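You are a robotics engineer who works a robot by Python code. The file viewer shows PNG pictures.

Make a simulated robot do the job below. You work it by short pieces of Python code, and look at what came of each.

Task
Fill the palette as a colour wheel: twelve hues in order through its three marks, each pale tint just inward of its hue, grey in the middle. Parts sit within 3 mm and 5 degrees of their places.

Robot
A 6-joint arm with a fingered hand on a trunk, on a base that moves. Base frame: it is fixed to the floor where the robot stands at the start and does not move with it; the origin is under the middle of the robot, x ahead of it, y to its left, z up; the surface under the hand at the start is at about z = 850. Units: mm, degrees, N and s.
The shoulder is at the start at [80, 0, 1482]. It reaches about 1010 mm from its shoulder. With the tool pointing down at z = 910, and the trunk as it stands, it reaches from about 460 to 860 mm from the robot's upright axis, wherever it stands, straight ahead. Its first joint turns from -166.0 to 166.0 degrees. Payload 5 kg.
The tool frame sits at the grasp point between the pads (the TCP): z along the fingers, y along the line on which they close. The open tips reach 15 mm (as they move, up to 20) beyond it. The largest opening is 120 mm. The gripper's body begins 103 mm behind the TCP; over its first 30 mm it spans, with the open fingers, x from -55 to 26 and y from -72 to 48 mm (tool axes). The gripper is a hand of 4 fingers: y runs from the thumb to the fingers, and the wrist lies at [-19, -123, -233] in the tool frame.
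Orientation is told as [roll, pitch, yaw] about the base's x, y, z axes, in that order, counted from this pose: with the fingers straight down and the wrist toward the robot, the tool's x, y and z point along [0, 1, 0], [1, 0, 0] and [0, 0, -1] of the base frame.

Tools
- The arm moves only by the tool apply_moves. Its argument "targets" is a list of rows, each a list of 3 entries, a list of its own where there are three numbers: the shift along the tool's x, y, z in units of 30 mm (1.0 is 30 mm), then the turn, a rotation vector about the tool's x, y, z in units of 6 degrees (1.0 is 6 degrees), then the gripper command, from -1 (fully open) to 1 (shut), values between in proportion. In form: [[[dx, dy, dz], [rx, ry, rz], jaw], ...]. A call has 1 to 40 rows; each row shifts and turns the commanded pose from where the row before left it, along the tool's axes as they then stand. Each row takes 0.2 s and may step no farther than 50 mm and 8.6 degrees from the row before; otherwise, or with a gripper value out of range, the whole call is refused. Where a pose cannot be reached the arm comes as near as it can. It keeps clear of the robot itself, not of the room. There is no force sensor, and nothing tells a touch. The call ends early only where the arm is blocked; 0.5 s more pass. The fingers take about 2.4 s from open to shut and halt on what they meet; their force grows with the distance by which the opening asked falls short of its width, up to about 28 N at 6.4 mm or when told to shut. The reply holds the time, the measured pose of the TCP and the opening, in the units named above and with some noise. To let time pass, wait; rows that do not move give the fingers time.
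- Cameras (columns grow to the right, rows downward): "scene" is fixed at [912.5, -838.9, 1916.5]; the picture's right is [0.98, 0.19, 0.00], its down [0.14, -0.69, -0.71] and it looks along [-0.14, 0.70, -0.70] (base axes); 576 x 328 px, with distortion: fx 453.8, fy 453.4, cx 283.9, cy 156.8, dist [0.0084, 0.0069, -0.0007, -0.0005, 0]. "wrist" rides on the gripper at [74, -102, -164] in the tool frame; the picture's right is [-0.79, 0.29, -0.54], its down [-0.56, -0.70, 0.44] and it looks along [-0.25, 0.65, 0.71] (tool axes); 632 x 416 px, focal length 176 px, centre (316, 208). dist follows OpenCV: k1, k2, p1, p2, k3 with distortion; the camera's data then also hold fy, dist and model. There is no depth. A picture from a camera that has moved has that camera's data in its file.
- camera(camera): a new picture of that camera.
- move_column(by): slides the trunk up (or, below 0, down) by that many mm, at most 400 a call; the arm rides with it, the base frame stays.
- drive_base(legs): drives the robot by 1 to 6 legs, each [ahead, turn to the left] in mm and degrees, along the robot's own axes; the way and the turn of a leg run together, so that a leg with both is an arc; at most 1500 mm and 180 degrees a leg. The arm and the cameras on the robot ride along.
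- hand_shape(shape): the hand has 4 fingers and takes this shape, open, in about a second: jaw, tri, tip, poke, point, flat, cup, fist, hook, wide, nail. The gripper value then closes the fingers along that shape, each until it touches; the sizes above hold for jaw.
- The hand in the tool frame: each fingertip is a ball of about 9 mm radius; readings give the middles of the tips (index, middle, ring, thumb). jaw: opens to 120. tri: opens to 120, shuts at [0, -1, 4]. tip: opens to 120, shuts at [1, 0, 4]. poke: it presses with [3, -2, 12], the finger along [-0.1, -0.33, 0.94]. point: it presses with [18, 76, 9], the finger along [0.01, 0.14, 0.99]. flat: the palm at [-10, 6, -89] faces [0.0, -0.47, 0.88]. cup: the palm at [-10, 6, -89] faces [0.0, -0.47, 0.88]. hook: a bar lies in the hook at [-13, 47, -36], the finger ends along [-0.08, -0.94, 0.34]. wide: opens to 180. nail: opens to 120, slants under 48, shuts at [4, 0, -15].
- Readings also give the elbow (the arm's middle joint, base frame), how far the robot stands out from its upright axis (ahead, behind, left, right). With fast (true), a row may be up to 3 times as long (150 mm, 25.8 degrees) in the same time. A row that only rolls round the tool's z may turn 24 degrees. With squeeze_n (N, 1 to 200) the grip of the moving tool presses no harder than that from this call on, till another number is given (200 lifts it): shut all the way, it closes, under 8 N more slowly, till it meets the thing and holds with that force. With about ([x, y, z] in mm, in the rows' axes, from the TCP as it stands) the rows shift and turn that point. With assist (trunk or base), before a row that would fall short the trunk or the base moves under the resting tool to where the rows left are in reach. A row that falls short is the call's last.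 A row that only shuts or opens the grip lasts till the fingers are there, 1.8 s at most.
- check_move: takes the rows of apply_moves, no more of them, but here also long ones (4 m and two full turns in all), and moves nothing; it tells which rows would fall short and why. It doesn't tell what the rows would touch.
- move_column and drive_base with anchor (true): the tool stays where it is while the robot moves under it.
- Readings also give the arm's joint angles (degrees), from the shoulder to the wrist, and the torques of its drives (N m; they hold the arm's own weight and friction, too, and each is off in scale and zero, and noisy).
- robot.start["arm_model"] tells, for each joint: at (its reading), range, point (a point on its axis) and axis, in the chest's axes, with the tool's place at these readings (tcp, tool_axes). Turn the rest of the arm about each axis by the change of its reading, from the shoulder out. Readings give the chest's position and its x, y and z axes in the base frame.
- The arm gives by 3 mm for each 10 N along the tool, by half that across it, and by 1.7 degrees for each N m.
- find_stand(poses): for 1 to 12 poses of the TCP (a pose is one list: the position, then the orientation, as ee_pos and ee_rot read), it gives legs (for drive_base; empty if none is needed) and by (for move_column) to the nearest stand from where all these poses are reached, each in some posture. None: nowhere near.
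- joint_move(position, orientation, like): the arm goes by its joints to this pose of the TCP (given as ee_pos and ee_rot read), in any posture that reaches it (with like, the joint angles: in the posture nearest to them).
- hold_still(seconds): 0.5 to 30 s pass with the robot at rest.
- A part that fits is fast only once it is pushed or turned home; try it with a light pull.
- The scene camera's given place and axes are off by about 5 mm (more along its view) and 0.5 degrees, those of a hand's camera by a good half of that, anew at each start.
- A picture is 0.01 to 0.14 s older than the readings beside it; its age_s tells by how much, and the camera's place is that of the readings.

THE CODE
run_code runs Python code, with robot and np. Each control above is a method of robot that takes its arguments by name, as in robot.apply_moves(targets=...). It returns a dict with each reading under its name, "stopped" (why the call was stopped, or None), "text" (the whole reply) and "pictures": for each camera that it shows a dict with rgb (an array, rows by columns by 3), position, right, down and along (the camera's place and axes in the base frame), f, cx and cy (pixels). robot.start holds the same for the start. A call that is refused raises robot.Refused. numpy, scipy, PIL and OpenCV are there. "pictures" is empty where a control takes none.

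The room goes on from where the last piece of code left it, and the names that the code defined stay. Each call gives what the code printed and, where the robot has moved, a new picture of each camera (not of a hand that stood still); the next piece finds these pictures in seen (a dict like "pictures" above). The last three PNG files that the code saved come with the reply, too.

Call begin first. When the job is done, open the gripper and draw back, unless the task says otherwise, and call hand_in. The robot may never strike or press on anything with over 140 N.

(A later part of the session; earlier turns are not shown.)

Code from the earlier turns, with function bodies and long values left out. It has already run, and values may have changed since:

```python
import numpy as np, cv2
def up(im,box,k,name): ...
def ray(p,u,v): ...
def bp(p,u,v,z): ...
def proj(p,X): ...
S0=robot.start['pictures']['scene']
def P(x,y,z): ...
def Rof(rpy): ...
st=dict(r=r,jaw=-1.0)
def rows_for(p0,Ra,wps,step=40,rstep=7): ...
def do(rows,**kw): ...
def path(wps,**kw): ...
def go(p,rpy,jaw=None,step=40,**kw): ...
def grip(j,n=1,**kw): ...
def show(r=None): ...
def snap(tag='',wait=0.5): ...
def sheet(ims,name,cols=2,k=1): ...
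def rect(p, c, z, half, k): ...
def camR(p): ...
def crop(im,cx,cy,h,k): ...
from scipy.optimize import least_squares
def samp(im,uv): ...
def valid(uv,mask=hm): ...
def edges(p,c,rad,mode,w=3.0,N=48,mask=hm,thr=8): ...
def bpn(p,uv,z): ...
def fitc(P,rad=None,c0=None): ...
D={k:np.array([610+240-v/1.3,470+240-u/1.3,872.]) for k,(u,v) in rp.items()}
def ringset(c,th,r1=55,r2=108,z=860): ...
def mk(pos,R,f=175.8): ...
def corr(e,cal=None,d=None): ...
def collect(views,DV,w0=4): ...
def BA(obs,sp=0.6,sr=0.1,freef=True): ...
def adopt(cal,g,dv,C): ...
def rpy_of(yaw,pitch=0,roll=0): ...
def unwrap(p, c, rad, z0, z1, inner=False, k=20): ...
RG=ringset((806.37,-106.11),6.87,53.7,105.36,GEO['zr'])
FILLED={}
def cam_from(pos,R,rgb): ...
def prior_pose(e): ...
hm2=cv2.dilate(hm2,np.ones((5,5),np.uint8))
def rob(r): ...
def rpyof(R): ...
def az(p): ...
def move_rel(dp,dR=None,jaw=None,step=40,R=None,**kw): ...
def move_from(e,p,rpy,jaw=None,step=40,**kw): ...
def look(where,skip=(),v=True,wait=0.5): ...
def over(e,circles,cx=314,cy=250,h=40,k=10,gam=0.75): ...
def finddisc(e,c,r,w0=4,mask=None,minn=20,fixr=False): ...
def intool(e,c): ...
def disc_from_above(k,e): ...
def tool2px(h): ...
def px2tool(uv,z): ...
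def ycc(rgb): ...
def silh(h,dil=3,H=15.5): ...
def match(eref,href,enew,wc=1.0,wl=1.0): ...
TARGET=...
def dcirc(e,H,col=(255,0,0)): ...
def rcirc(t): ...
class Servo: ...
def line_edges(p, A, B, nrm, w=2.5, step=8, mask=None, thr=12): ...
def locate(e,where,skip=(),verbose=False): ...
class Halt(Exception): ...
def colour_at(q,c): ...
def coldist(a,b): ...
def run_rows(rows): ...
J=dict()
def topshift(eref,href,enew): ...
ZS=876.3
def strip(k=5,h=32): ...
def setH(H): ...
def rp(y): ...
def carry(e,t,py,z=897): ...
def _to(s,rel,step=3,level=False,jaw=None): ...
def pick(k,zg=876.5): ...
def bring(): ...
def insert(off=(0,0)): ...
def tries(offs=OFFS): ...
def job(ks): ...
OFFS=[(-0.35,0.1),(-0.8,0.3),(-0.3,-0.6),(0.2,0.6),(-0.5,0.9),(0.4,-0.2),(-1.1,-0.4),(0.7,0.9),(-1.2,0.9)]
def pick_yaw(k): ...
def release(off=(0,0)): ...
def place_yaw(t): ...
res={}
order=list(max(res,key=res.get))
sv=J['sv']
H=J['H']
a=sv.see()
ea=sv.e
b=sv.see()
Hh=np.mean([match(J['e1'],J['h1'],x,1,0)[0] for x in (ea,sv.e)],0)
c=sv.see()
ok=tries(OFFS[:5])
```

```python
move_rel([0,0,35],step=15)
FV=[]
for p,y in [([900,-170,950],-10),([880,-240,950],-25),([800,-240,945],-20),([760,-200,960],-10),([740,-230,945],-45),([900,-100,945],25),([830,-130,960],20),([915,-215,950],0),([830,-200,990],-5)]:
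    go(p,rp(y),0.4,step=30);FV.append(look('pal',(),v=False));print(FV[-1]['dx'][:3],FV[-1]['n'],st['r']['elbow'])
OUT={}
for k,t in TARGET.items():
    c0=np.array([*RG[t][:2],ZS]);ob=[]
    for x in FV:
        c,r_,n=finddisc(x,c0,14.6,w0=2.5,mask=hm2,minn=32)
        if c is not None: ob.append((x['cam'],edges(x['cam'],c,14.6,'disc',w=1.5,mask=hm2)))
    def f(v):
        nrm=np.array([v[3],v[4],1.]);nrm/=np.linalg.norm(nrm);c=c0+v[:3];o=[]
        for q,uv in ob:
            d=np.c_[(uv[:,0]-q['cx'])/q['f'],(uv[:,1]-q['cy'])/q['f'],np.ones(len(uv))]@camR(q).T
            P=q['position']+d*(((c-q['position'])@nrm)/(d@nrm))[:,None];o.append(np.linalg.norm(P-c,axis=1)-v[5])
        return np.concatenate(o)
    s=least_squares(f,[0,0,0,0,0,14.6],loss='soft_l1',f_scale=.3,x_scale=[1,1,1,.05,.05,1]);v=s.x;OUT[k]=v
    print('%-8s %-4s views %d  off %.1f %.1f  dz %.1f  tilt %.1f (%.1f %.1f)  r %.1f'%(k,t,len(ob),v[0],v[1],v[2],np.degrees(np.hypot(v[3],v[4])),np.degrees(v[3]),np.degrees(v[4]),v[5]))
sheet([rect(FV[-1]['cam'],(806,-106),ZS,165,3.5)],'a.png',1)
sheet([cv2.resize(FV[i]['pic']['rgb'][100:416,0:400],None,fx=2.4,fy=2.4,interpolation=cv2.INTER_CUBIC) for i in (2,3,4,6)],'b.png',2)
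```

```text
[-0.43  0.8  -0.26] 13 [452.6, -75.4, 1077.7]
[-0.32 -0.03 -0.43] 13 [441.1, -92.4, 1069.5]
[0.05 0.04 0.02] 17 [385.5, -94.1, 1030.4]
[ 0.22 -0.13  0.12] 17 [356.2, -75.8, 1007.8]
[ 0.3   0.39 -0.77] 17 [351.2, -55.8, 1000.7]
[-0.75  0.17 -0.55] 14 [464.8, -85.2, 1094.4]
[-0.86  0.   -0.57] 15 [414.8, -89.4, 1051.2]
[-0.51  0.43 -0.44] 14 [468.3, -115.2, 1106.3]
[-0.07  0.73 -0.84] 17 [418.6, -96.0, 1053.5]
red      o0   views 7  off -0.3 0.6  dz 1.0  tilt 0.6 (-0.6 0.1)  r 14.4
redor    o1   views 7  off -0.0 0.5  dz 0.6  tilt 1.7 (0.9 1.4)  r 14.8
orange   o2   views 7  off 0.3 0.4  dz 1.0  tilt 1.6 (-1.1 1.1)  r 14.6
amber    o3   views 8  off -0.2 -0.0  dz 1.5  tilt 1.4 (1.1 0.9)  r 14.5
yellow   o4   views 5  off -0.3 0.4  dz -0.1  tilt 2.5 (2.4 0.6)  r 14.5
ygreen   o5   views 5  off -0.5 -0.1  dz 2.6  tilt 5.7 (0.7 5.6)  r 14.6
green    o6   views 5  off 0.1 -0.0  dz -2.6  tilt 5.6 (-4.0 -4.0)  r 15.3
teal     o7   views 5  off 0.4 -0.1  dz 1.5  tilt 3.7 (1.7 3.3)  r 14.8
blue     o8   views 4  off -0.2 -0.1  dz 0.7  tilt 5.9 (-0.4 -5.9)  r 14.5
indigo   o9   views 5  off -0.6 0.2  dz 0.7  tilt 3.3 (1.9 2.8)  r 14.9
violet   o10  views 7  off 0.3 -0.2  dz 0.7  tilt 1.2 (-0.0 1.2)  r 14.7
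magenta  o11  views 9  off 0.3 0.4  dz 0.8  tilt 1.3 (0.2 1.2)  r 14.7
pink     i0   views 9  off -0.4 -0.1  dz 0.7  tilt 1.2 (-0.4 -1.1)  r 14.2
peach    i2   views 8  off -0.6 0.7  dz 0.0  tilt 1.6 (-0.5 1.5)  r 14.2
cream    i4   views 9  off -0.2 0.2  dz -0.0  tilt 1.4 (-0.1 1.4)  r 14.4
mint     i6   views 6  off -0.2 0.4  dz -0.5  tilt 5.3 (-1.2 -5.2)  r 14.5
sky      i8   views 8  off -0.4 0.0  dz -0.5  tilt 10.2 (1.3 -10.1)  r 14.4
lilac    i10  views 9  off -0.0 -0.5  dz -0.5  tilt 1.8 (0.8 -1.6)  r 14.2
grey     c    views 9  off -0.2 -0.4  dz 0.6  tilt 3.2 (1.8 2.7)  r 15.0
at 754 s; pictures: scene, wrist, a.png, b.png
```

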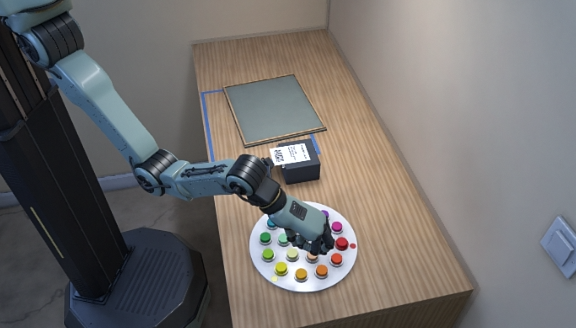

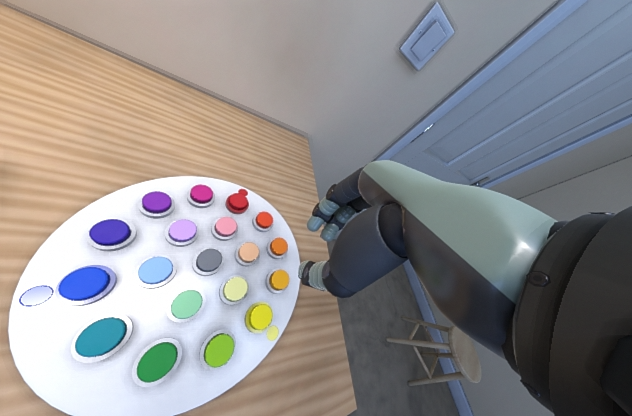

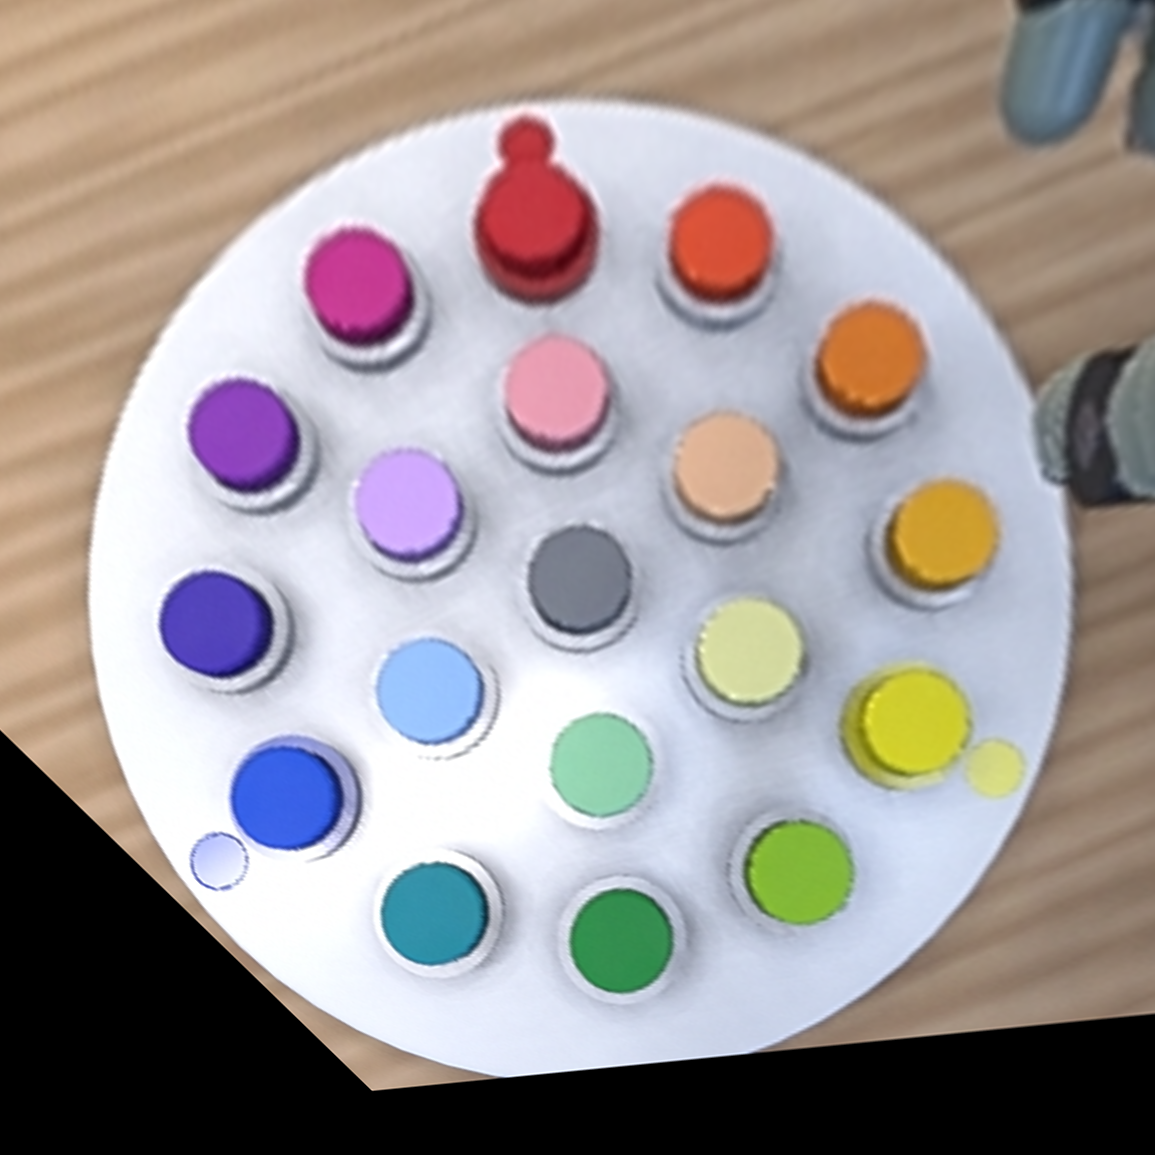

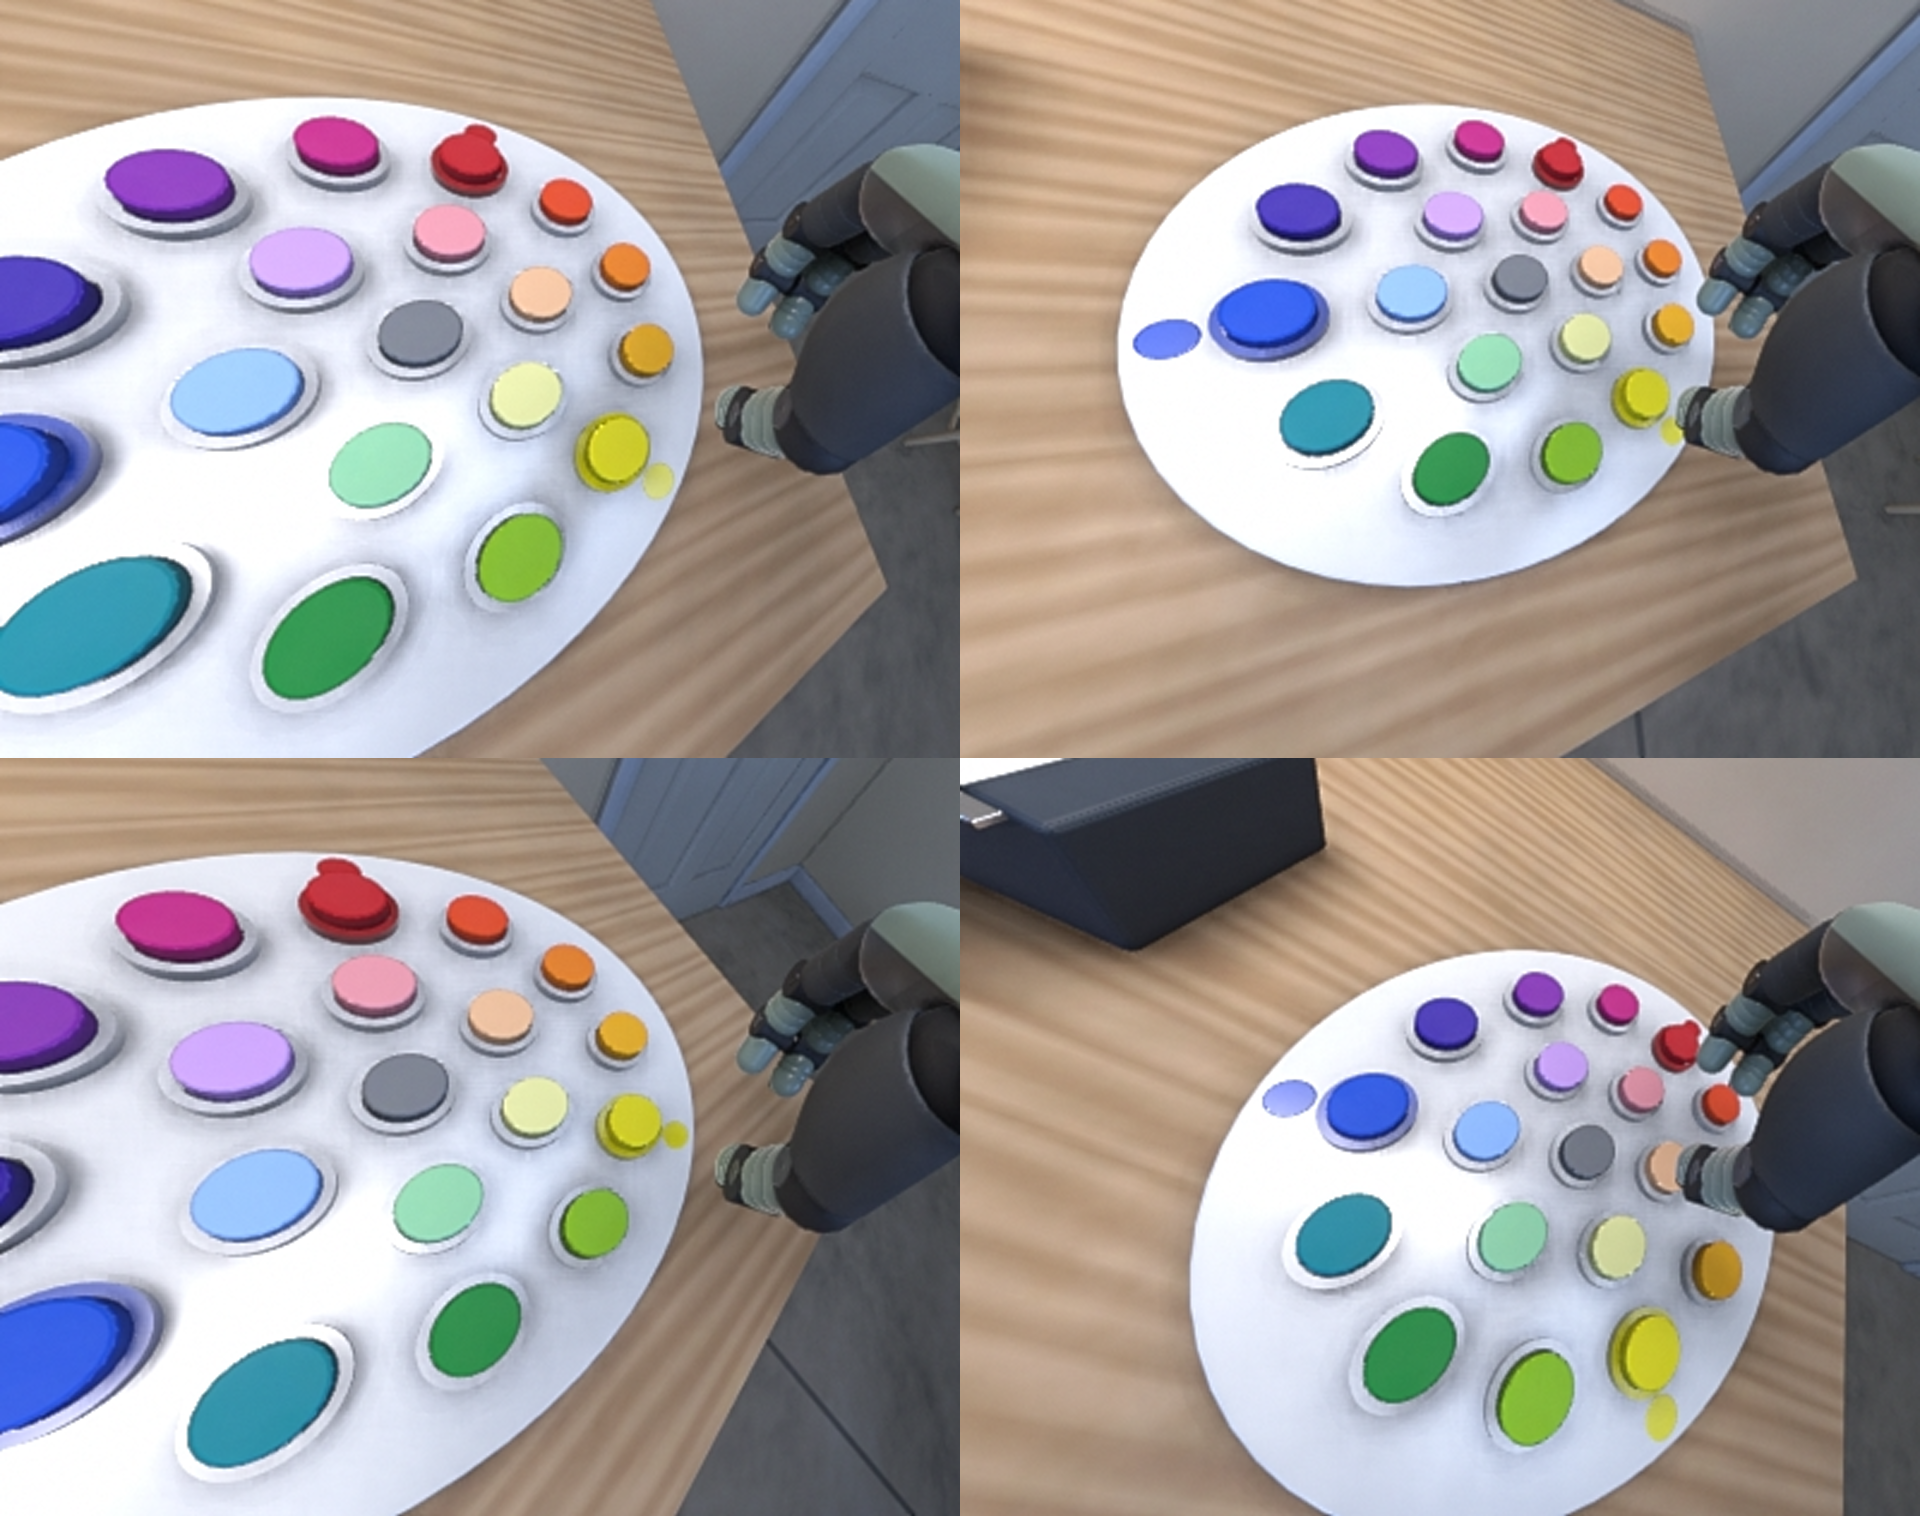

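```python
FV2=[]
for p,y in [([720,-170,930],-15),([670,-190,930],-10),([650,-130,935],-15),([690,-230,930],15),([760,-260,930],30),([830,-230,930],40),([740,-130,935],-40),([720,-90,940],-60),([680,-150,930],-55)]:
    rows=rows_for(st['r']['ee_pos'],Rof(st['r']['ee_rot']),[(p,rp(y),0.4,30)])
    c=robot.check_move(targets=rows)
    if not c['text'].startswith('every row'): print(p,y,c['text'][:150]);continue
    do(rows);FV2.append(look('pal',(),v=False));print(FV2[-1]['dx'][:3],FV2[-1]['n'],st['r']['elbow'],FV2[-1]['cam']['position'])
def measure(views,minang=22):
  for k,t in TARGET.items():
    c0=np.array([*RG[t][:2],ZS]);ob=[]
    for x in views:
        dv=x['cam']['position']-c0
        if np.degrees(np.arctan2(np.hypot(dv[0],dv[1]),dv[2]))<minang: continue
        c,r_,n=finddisc(x,c0,14.6,w0=2.5,mask=hm2,minn=36)
        if c is not None: ob.append((x['cam'],edges(x['cam'],c,14.6,'disc',w=1.5,mask=hm2)))
    def f(v):
        nrm=np.array([v[3],v[4],1.]);nrm/=np.linalg.norm(nrm);c=c0+v[:3];o=[]
        for q,uv in ob:
            d=np.c_[(uv[:,0]-q['cx'])/q['f'],(uv[:,1]-q['cy'])/q['f'],np.ones(len(uv))]@camR(q).T
            P=q['position']+d*(((c-q['position'])@nrm)/(d@nrm))[:,None];o.append(np.linalg.norm(P-c,axis=1)-v[5])
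        return np.concatenate(o)
    s=least_squares(f,[0,0,0,0,0,14.6],loss='soft_l1',f_scale=.3,x_scale=[1,1,1,.05,.05,1]);v=s.x;OUT[k]=v
    print('%-8s %-4s views %d  off %.1f %.1f  dz %.1f  tilt %.1f (%.1f %.1f)  r %.1f'%(k,t,len(ob),v[0],v[1],v[2],np.degrees(np.hypot(v[3],v[4])),np.degrees(v[3]),np.degrees(v[4]),v[5]))
measure(FV+FV2)
ims=[]
for i in (1,3,4,7):
    if i<len(FV2):
        uv=proj(FV2[i]['cam'],[760,-106,870])[0];ims.append(crop(FV2[i]['pic']['rgb'],int(uv[0]),int(uv[1]),100,4))
sheet(ims,'b.png',2)
```

```text
[ 0.58 -0.37  0.45] 16 [310.5, -51.9, 981.0] [ 638.    -68.75 1086.  ]
[ 0.61 -0.05  0.08] 17 [278.7, -57.5, 973.6] [ 578.9   -98.9  1089.74]
[ 0.17  0.99 -0.01] 15 [253.0, -30.1, 961.2] [ 567.17  -30.08 1094.16]
[0.85 1.3  0.69] 16 [321.3, -104.9, 998.6] [ 567.26 -184.55 1089.97]
[0.21 0.93 0.16] 17 [386.8, -152.7, 1052.5] [ 629.62 -247.77 1089.31]
[-0.17  1.15 -0.09] 17 [449.1, -160.6, 1112.8] [ 703.11 -242.39 1090.49]
[ 0.26 -0.64  0.38] 15 [329.6, -20.4, 985.1] [ 703.08   -2.57 1092.9 ]
[ 0.34 -0.38  0.11] 15 [344.7, 5.2, 994.1] [ 733.11   38.84 1098.9 ]
[-0.13 -0.16  0.08] 17 [301.0, -18.0, 977.8] [ 680.18  -21.38 1088.84]
red      o0   views 16  off -0.2 0.5  dz 0.8  tilt 0.6 (0.2 0.5)  r 14.4
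redor    o1   views 16  off 0.2 0.4  dz 0.3  tilt 1.1 (1.0 0.6)  r 14.7
orange   o2   views 11  off 0.5 0.3  dz 0.6  tilt 0.5 (0.5 0.2)  r 14.7
amber    o3   views 8  off 0.1 -0.3  dz 0.4  tilt 0.6 (0.1 0.6)  r 14.3
yellow   o4   views 4  off -0.2 0.3  dz -0.6  tilt 2.2 (2.1 -0.4)  r 14.4
ygreen   o5   views 3  off -0.1 -0.6  dz 0.6  tilt 1.7 (1.1 1.4)  r 14.8
green    o6   views 6  off 0.4 0.2  dz 0.9  tilt 1.9 (1.7 0.8)  r 14.7
teal     o7   views 6  off 0.5 0.0  dz 1.0  tilt 1.4 (0.5 1.3)  r 14.7
blue     o8   views 7  off -0.2 -0.4  dz 1.0  tilt 1.1 (-1.0 0.6)  r 14.5
indigo   o9   views 11  off -0.7 0.1  dz 0.7  tilt 1.6 (0.8 1.4)  r 14.7
violet   o10  views 15  off 0.3 -0.3  dz 0.7  tilt 1.0 (0.6 0.9)  r 14.7
magenta  o11  views 17  off 0.4 0.3  dz 0.7  tilt 1.1 (0.7 0.9)  r 14.7
pink     i0   views 13  off -0.9 -0.1  dz 1.8  tilt 2.8 (-2.8 0.4)  r 14.1
peach    i2   views 14  off -0.9 0.6  dz 0.8  tilt 1.4 (-1.1 0.9)  r 14.1
cream    i4   views 9  off -0.2 0.3  dz 0.8  tilt 1.7 (-1.6 0.5)  r 14.4
mint     i6   views 8  off -0.5 0.2  dz 0.3  tilt 1.7 (-0.9 -1.4)  r 14.3
sky      i8   views 10  off -0.3 0.1  dz 0.5  tilt 3.1 (-2.0 -2.3)  r 14.3
lilac    i10  views 13  off -0.5 -0.6  dz 1.0  tilt 3.9 (-3.3 -2.0)  r 13.9
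grey     c    views 11  off -0.3 -0.4  dz 0.9  tilt 1.1 (0.6 0.9)  r 14.7
at 771 s; pictures: scene, wrist, b.png
```

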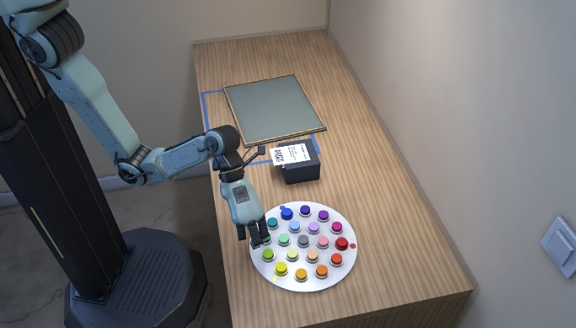

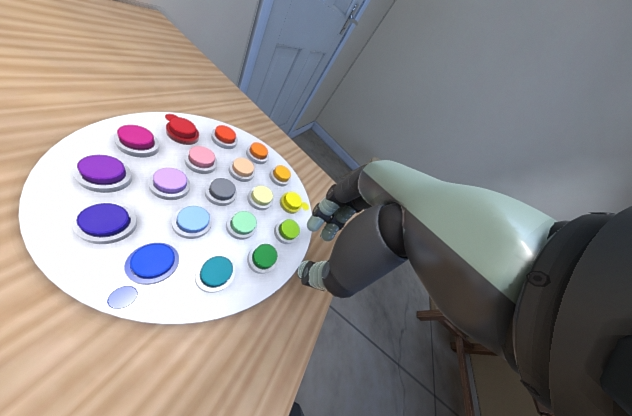

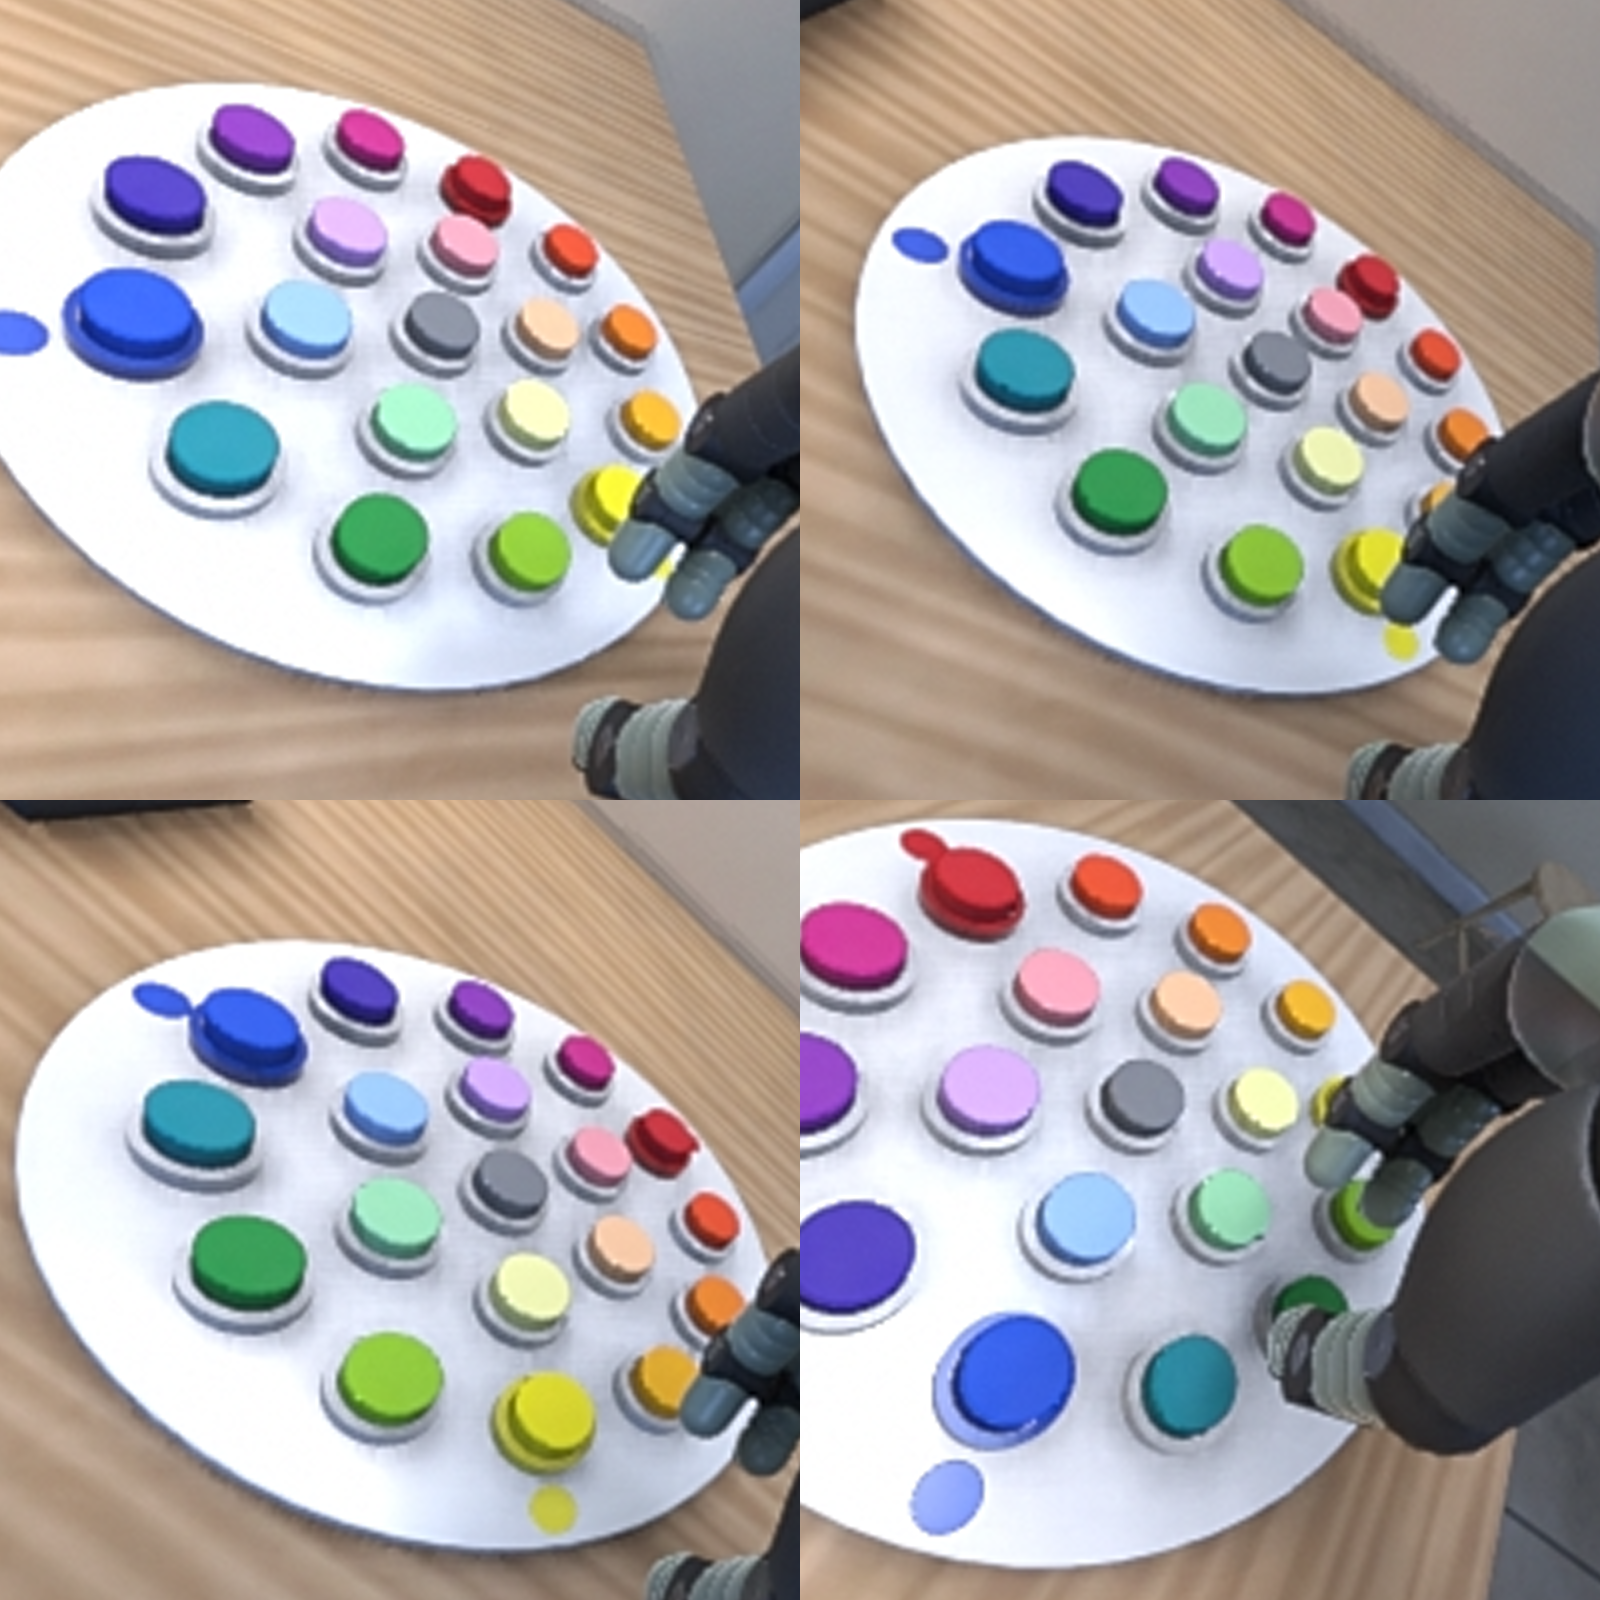

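```python
r=st['r'];P=r['ee_pos']
path([([P[0],P[1],1000],rp(-45),0.4,25),([630,-270,1040],[0,0,-22],0.4,30)])
grip(-1.0,3);st['r']=robot.move_column(by=120);st['r']=robot.hold_still(seconds=3);show()
Sn=robot.camera(camera='scene')['pictures']['scene']
sheet([cv2.resize(x['rgb'][60:300,200:370],None,fx=5,fy=5,interpolation=cv2.INTER_CUBIC) for x in (S0,Sn)],'a.png',2)
```

```text
784.1 [627.9, -269.1, 1162.3] [0.2, -0.1, -21.9] open 113.4 tips [11.2, 68.1, 3.9] [-0.2, -70.2, 1.3] J [35.7, 23.9, 0.0, 124.3, 9.0, -111.6, -7.7]
at 785 s; pictures: scene, wrist, a.png
```

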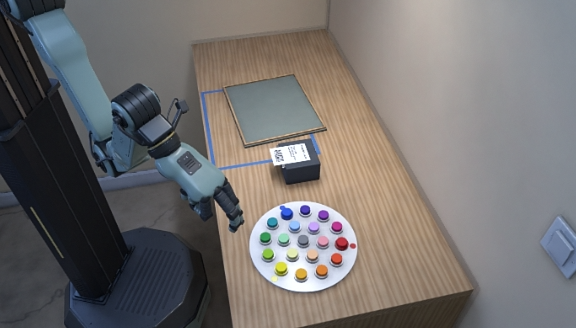

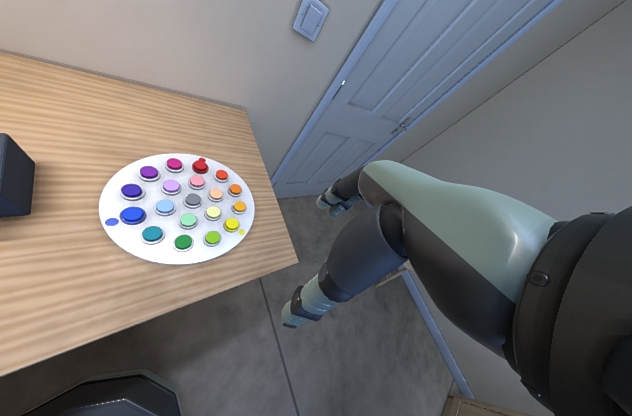

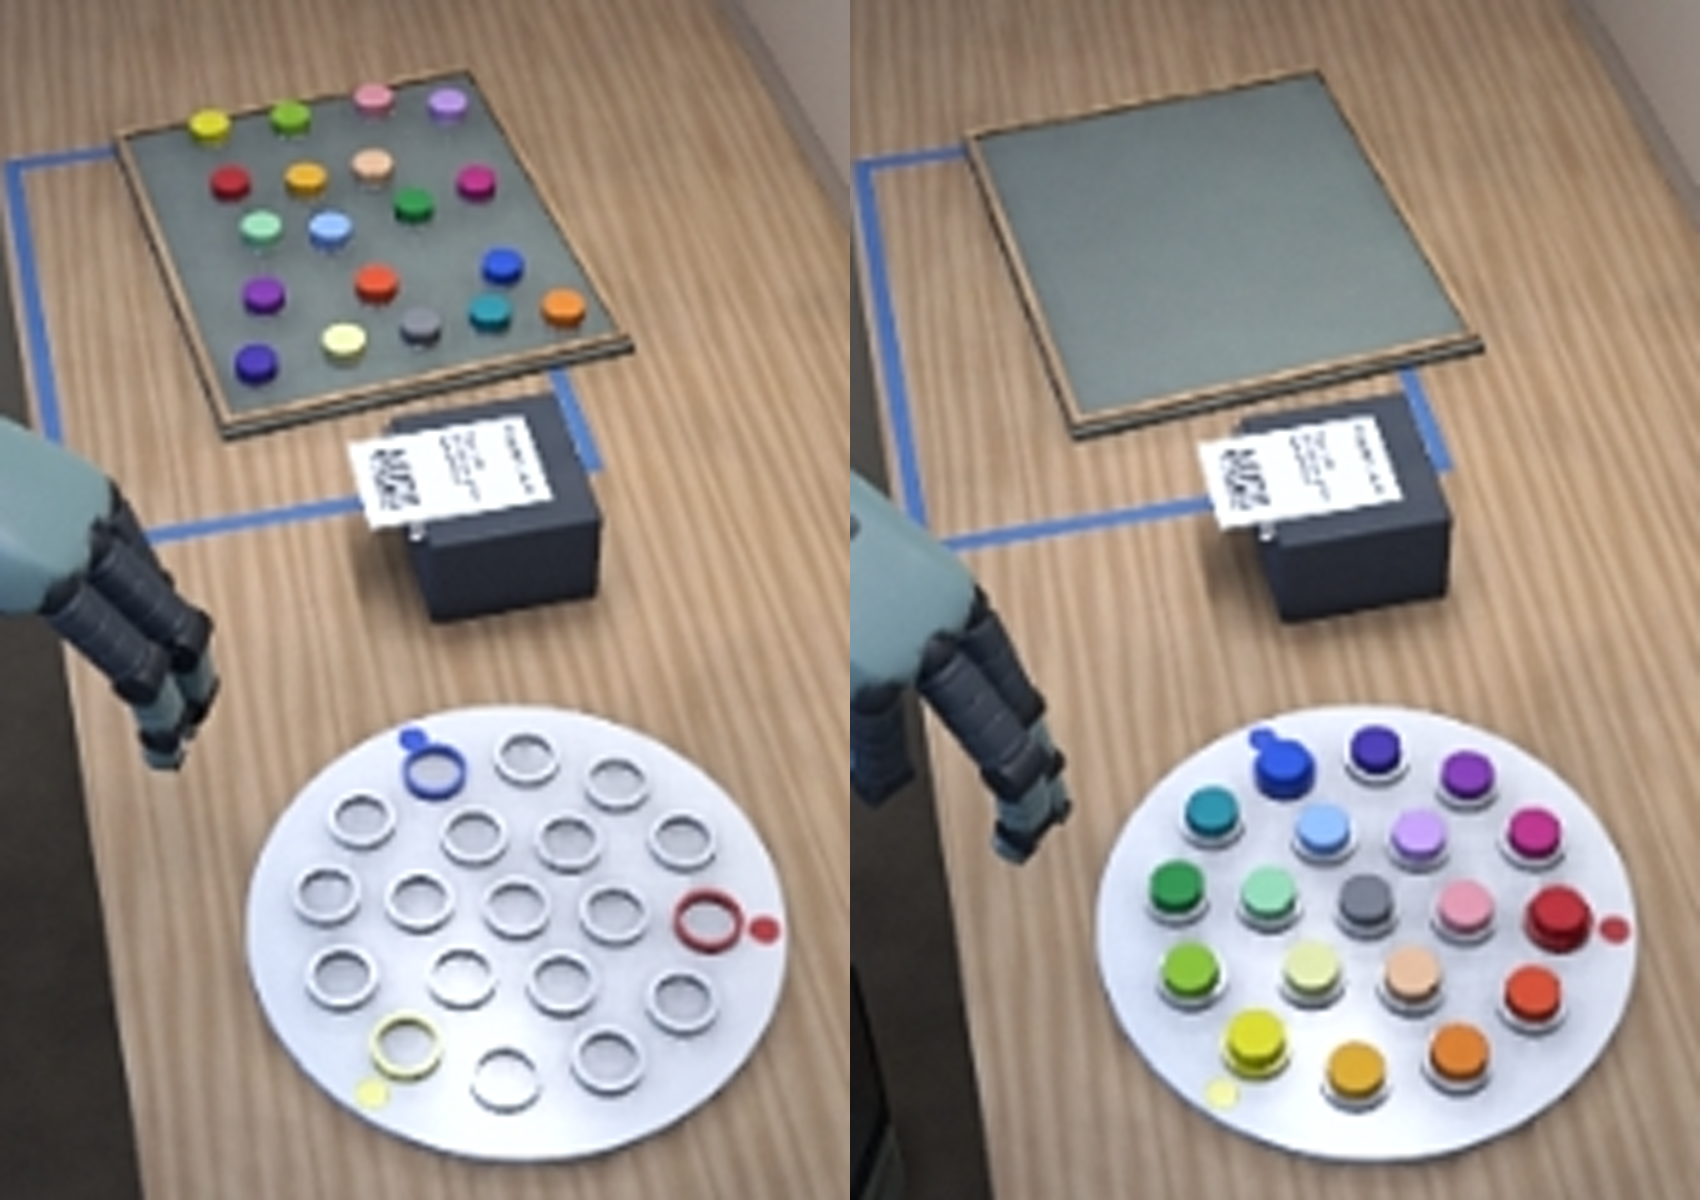

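Request:
hand_in()

```text
Handed in.
```

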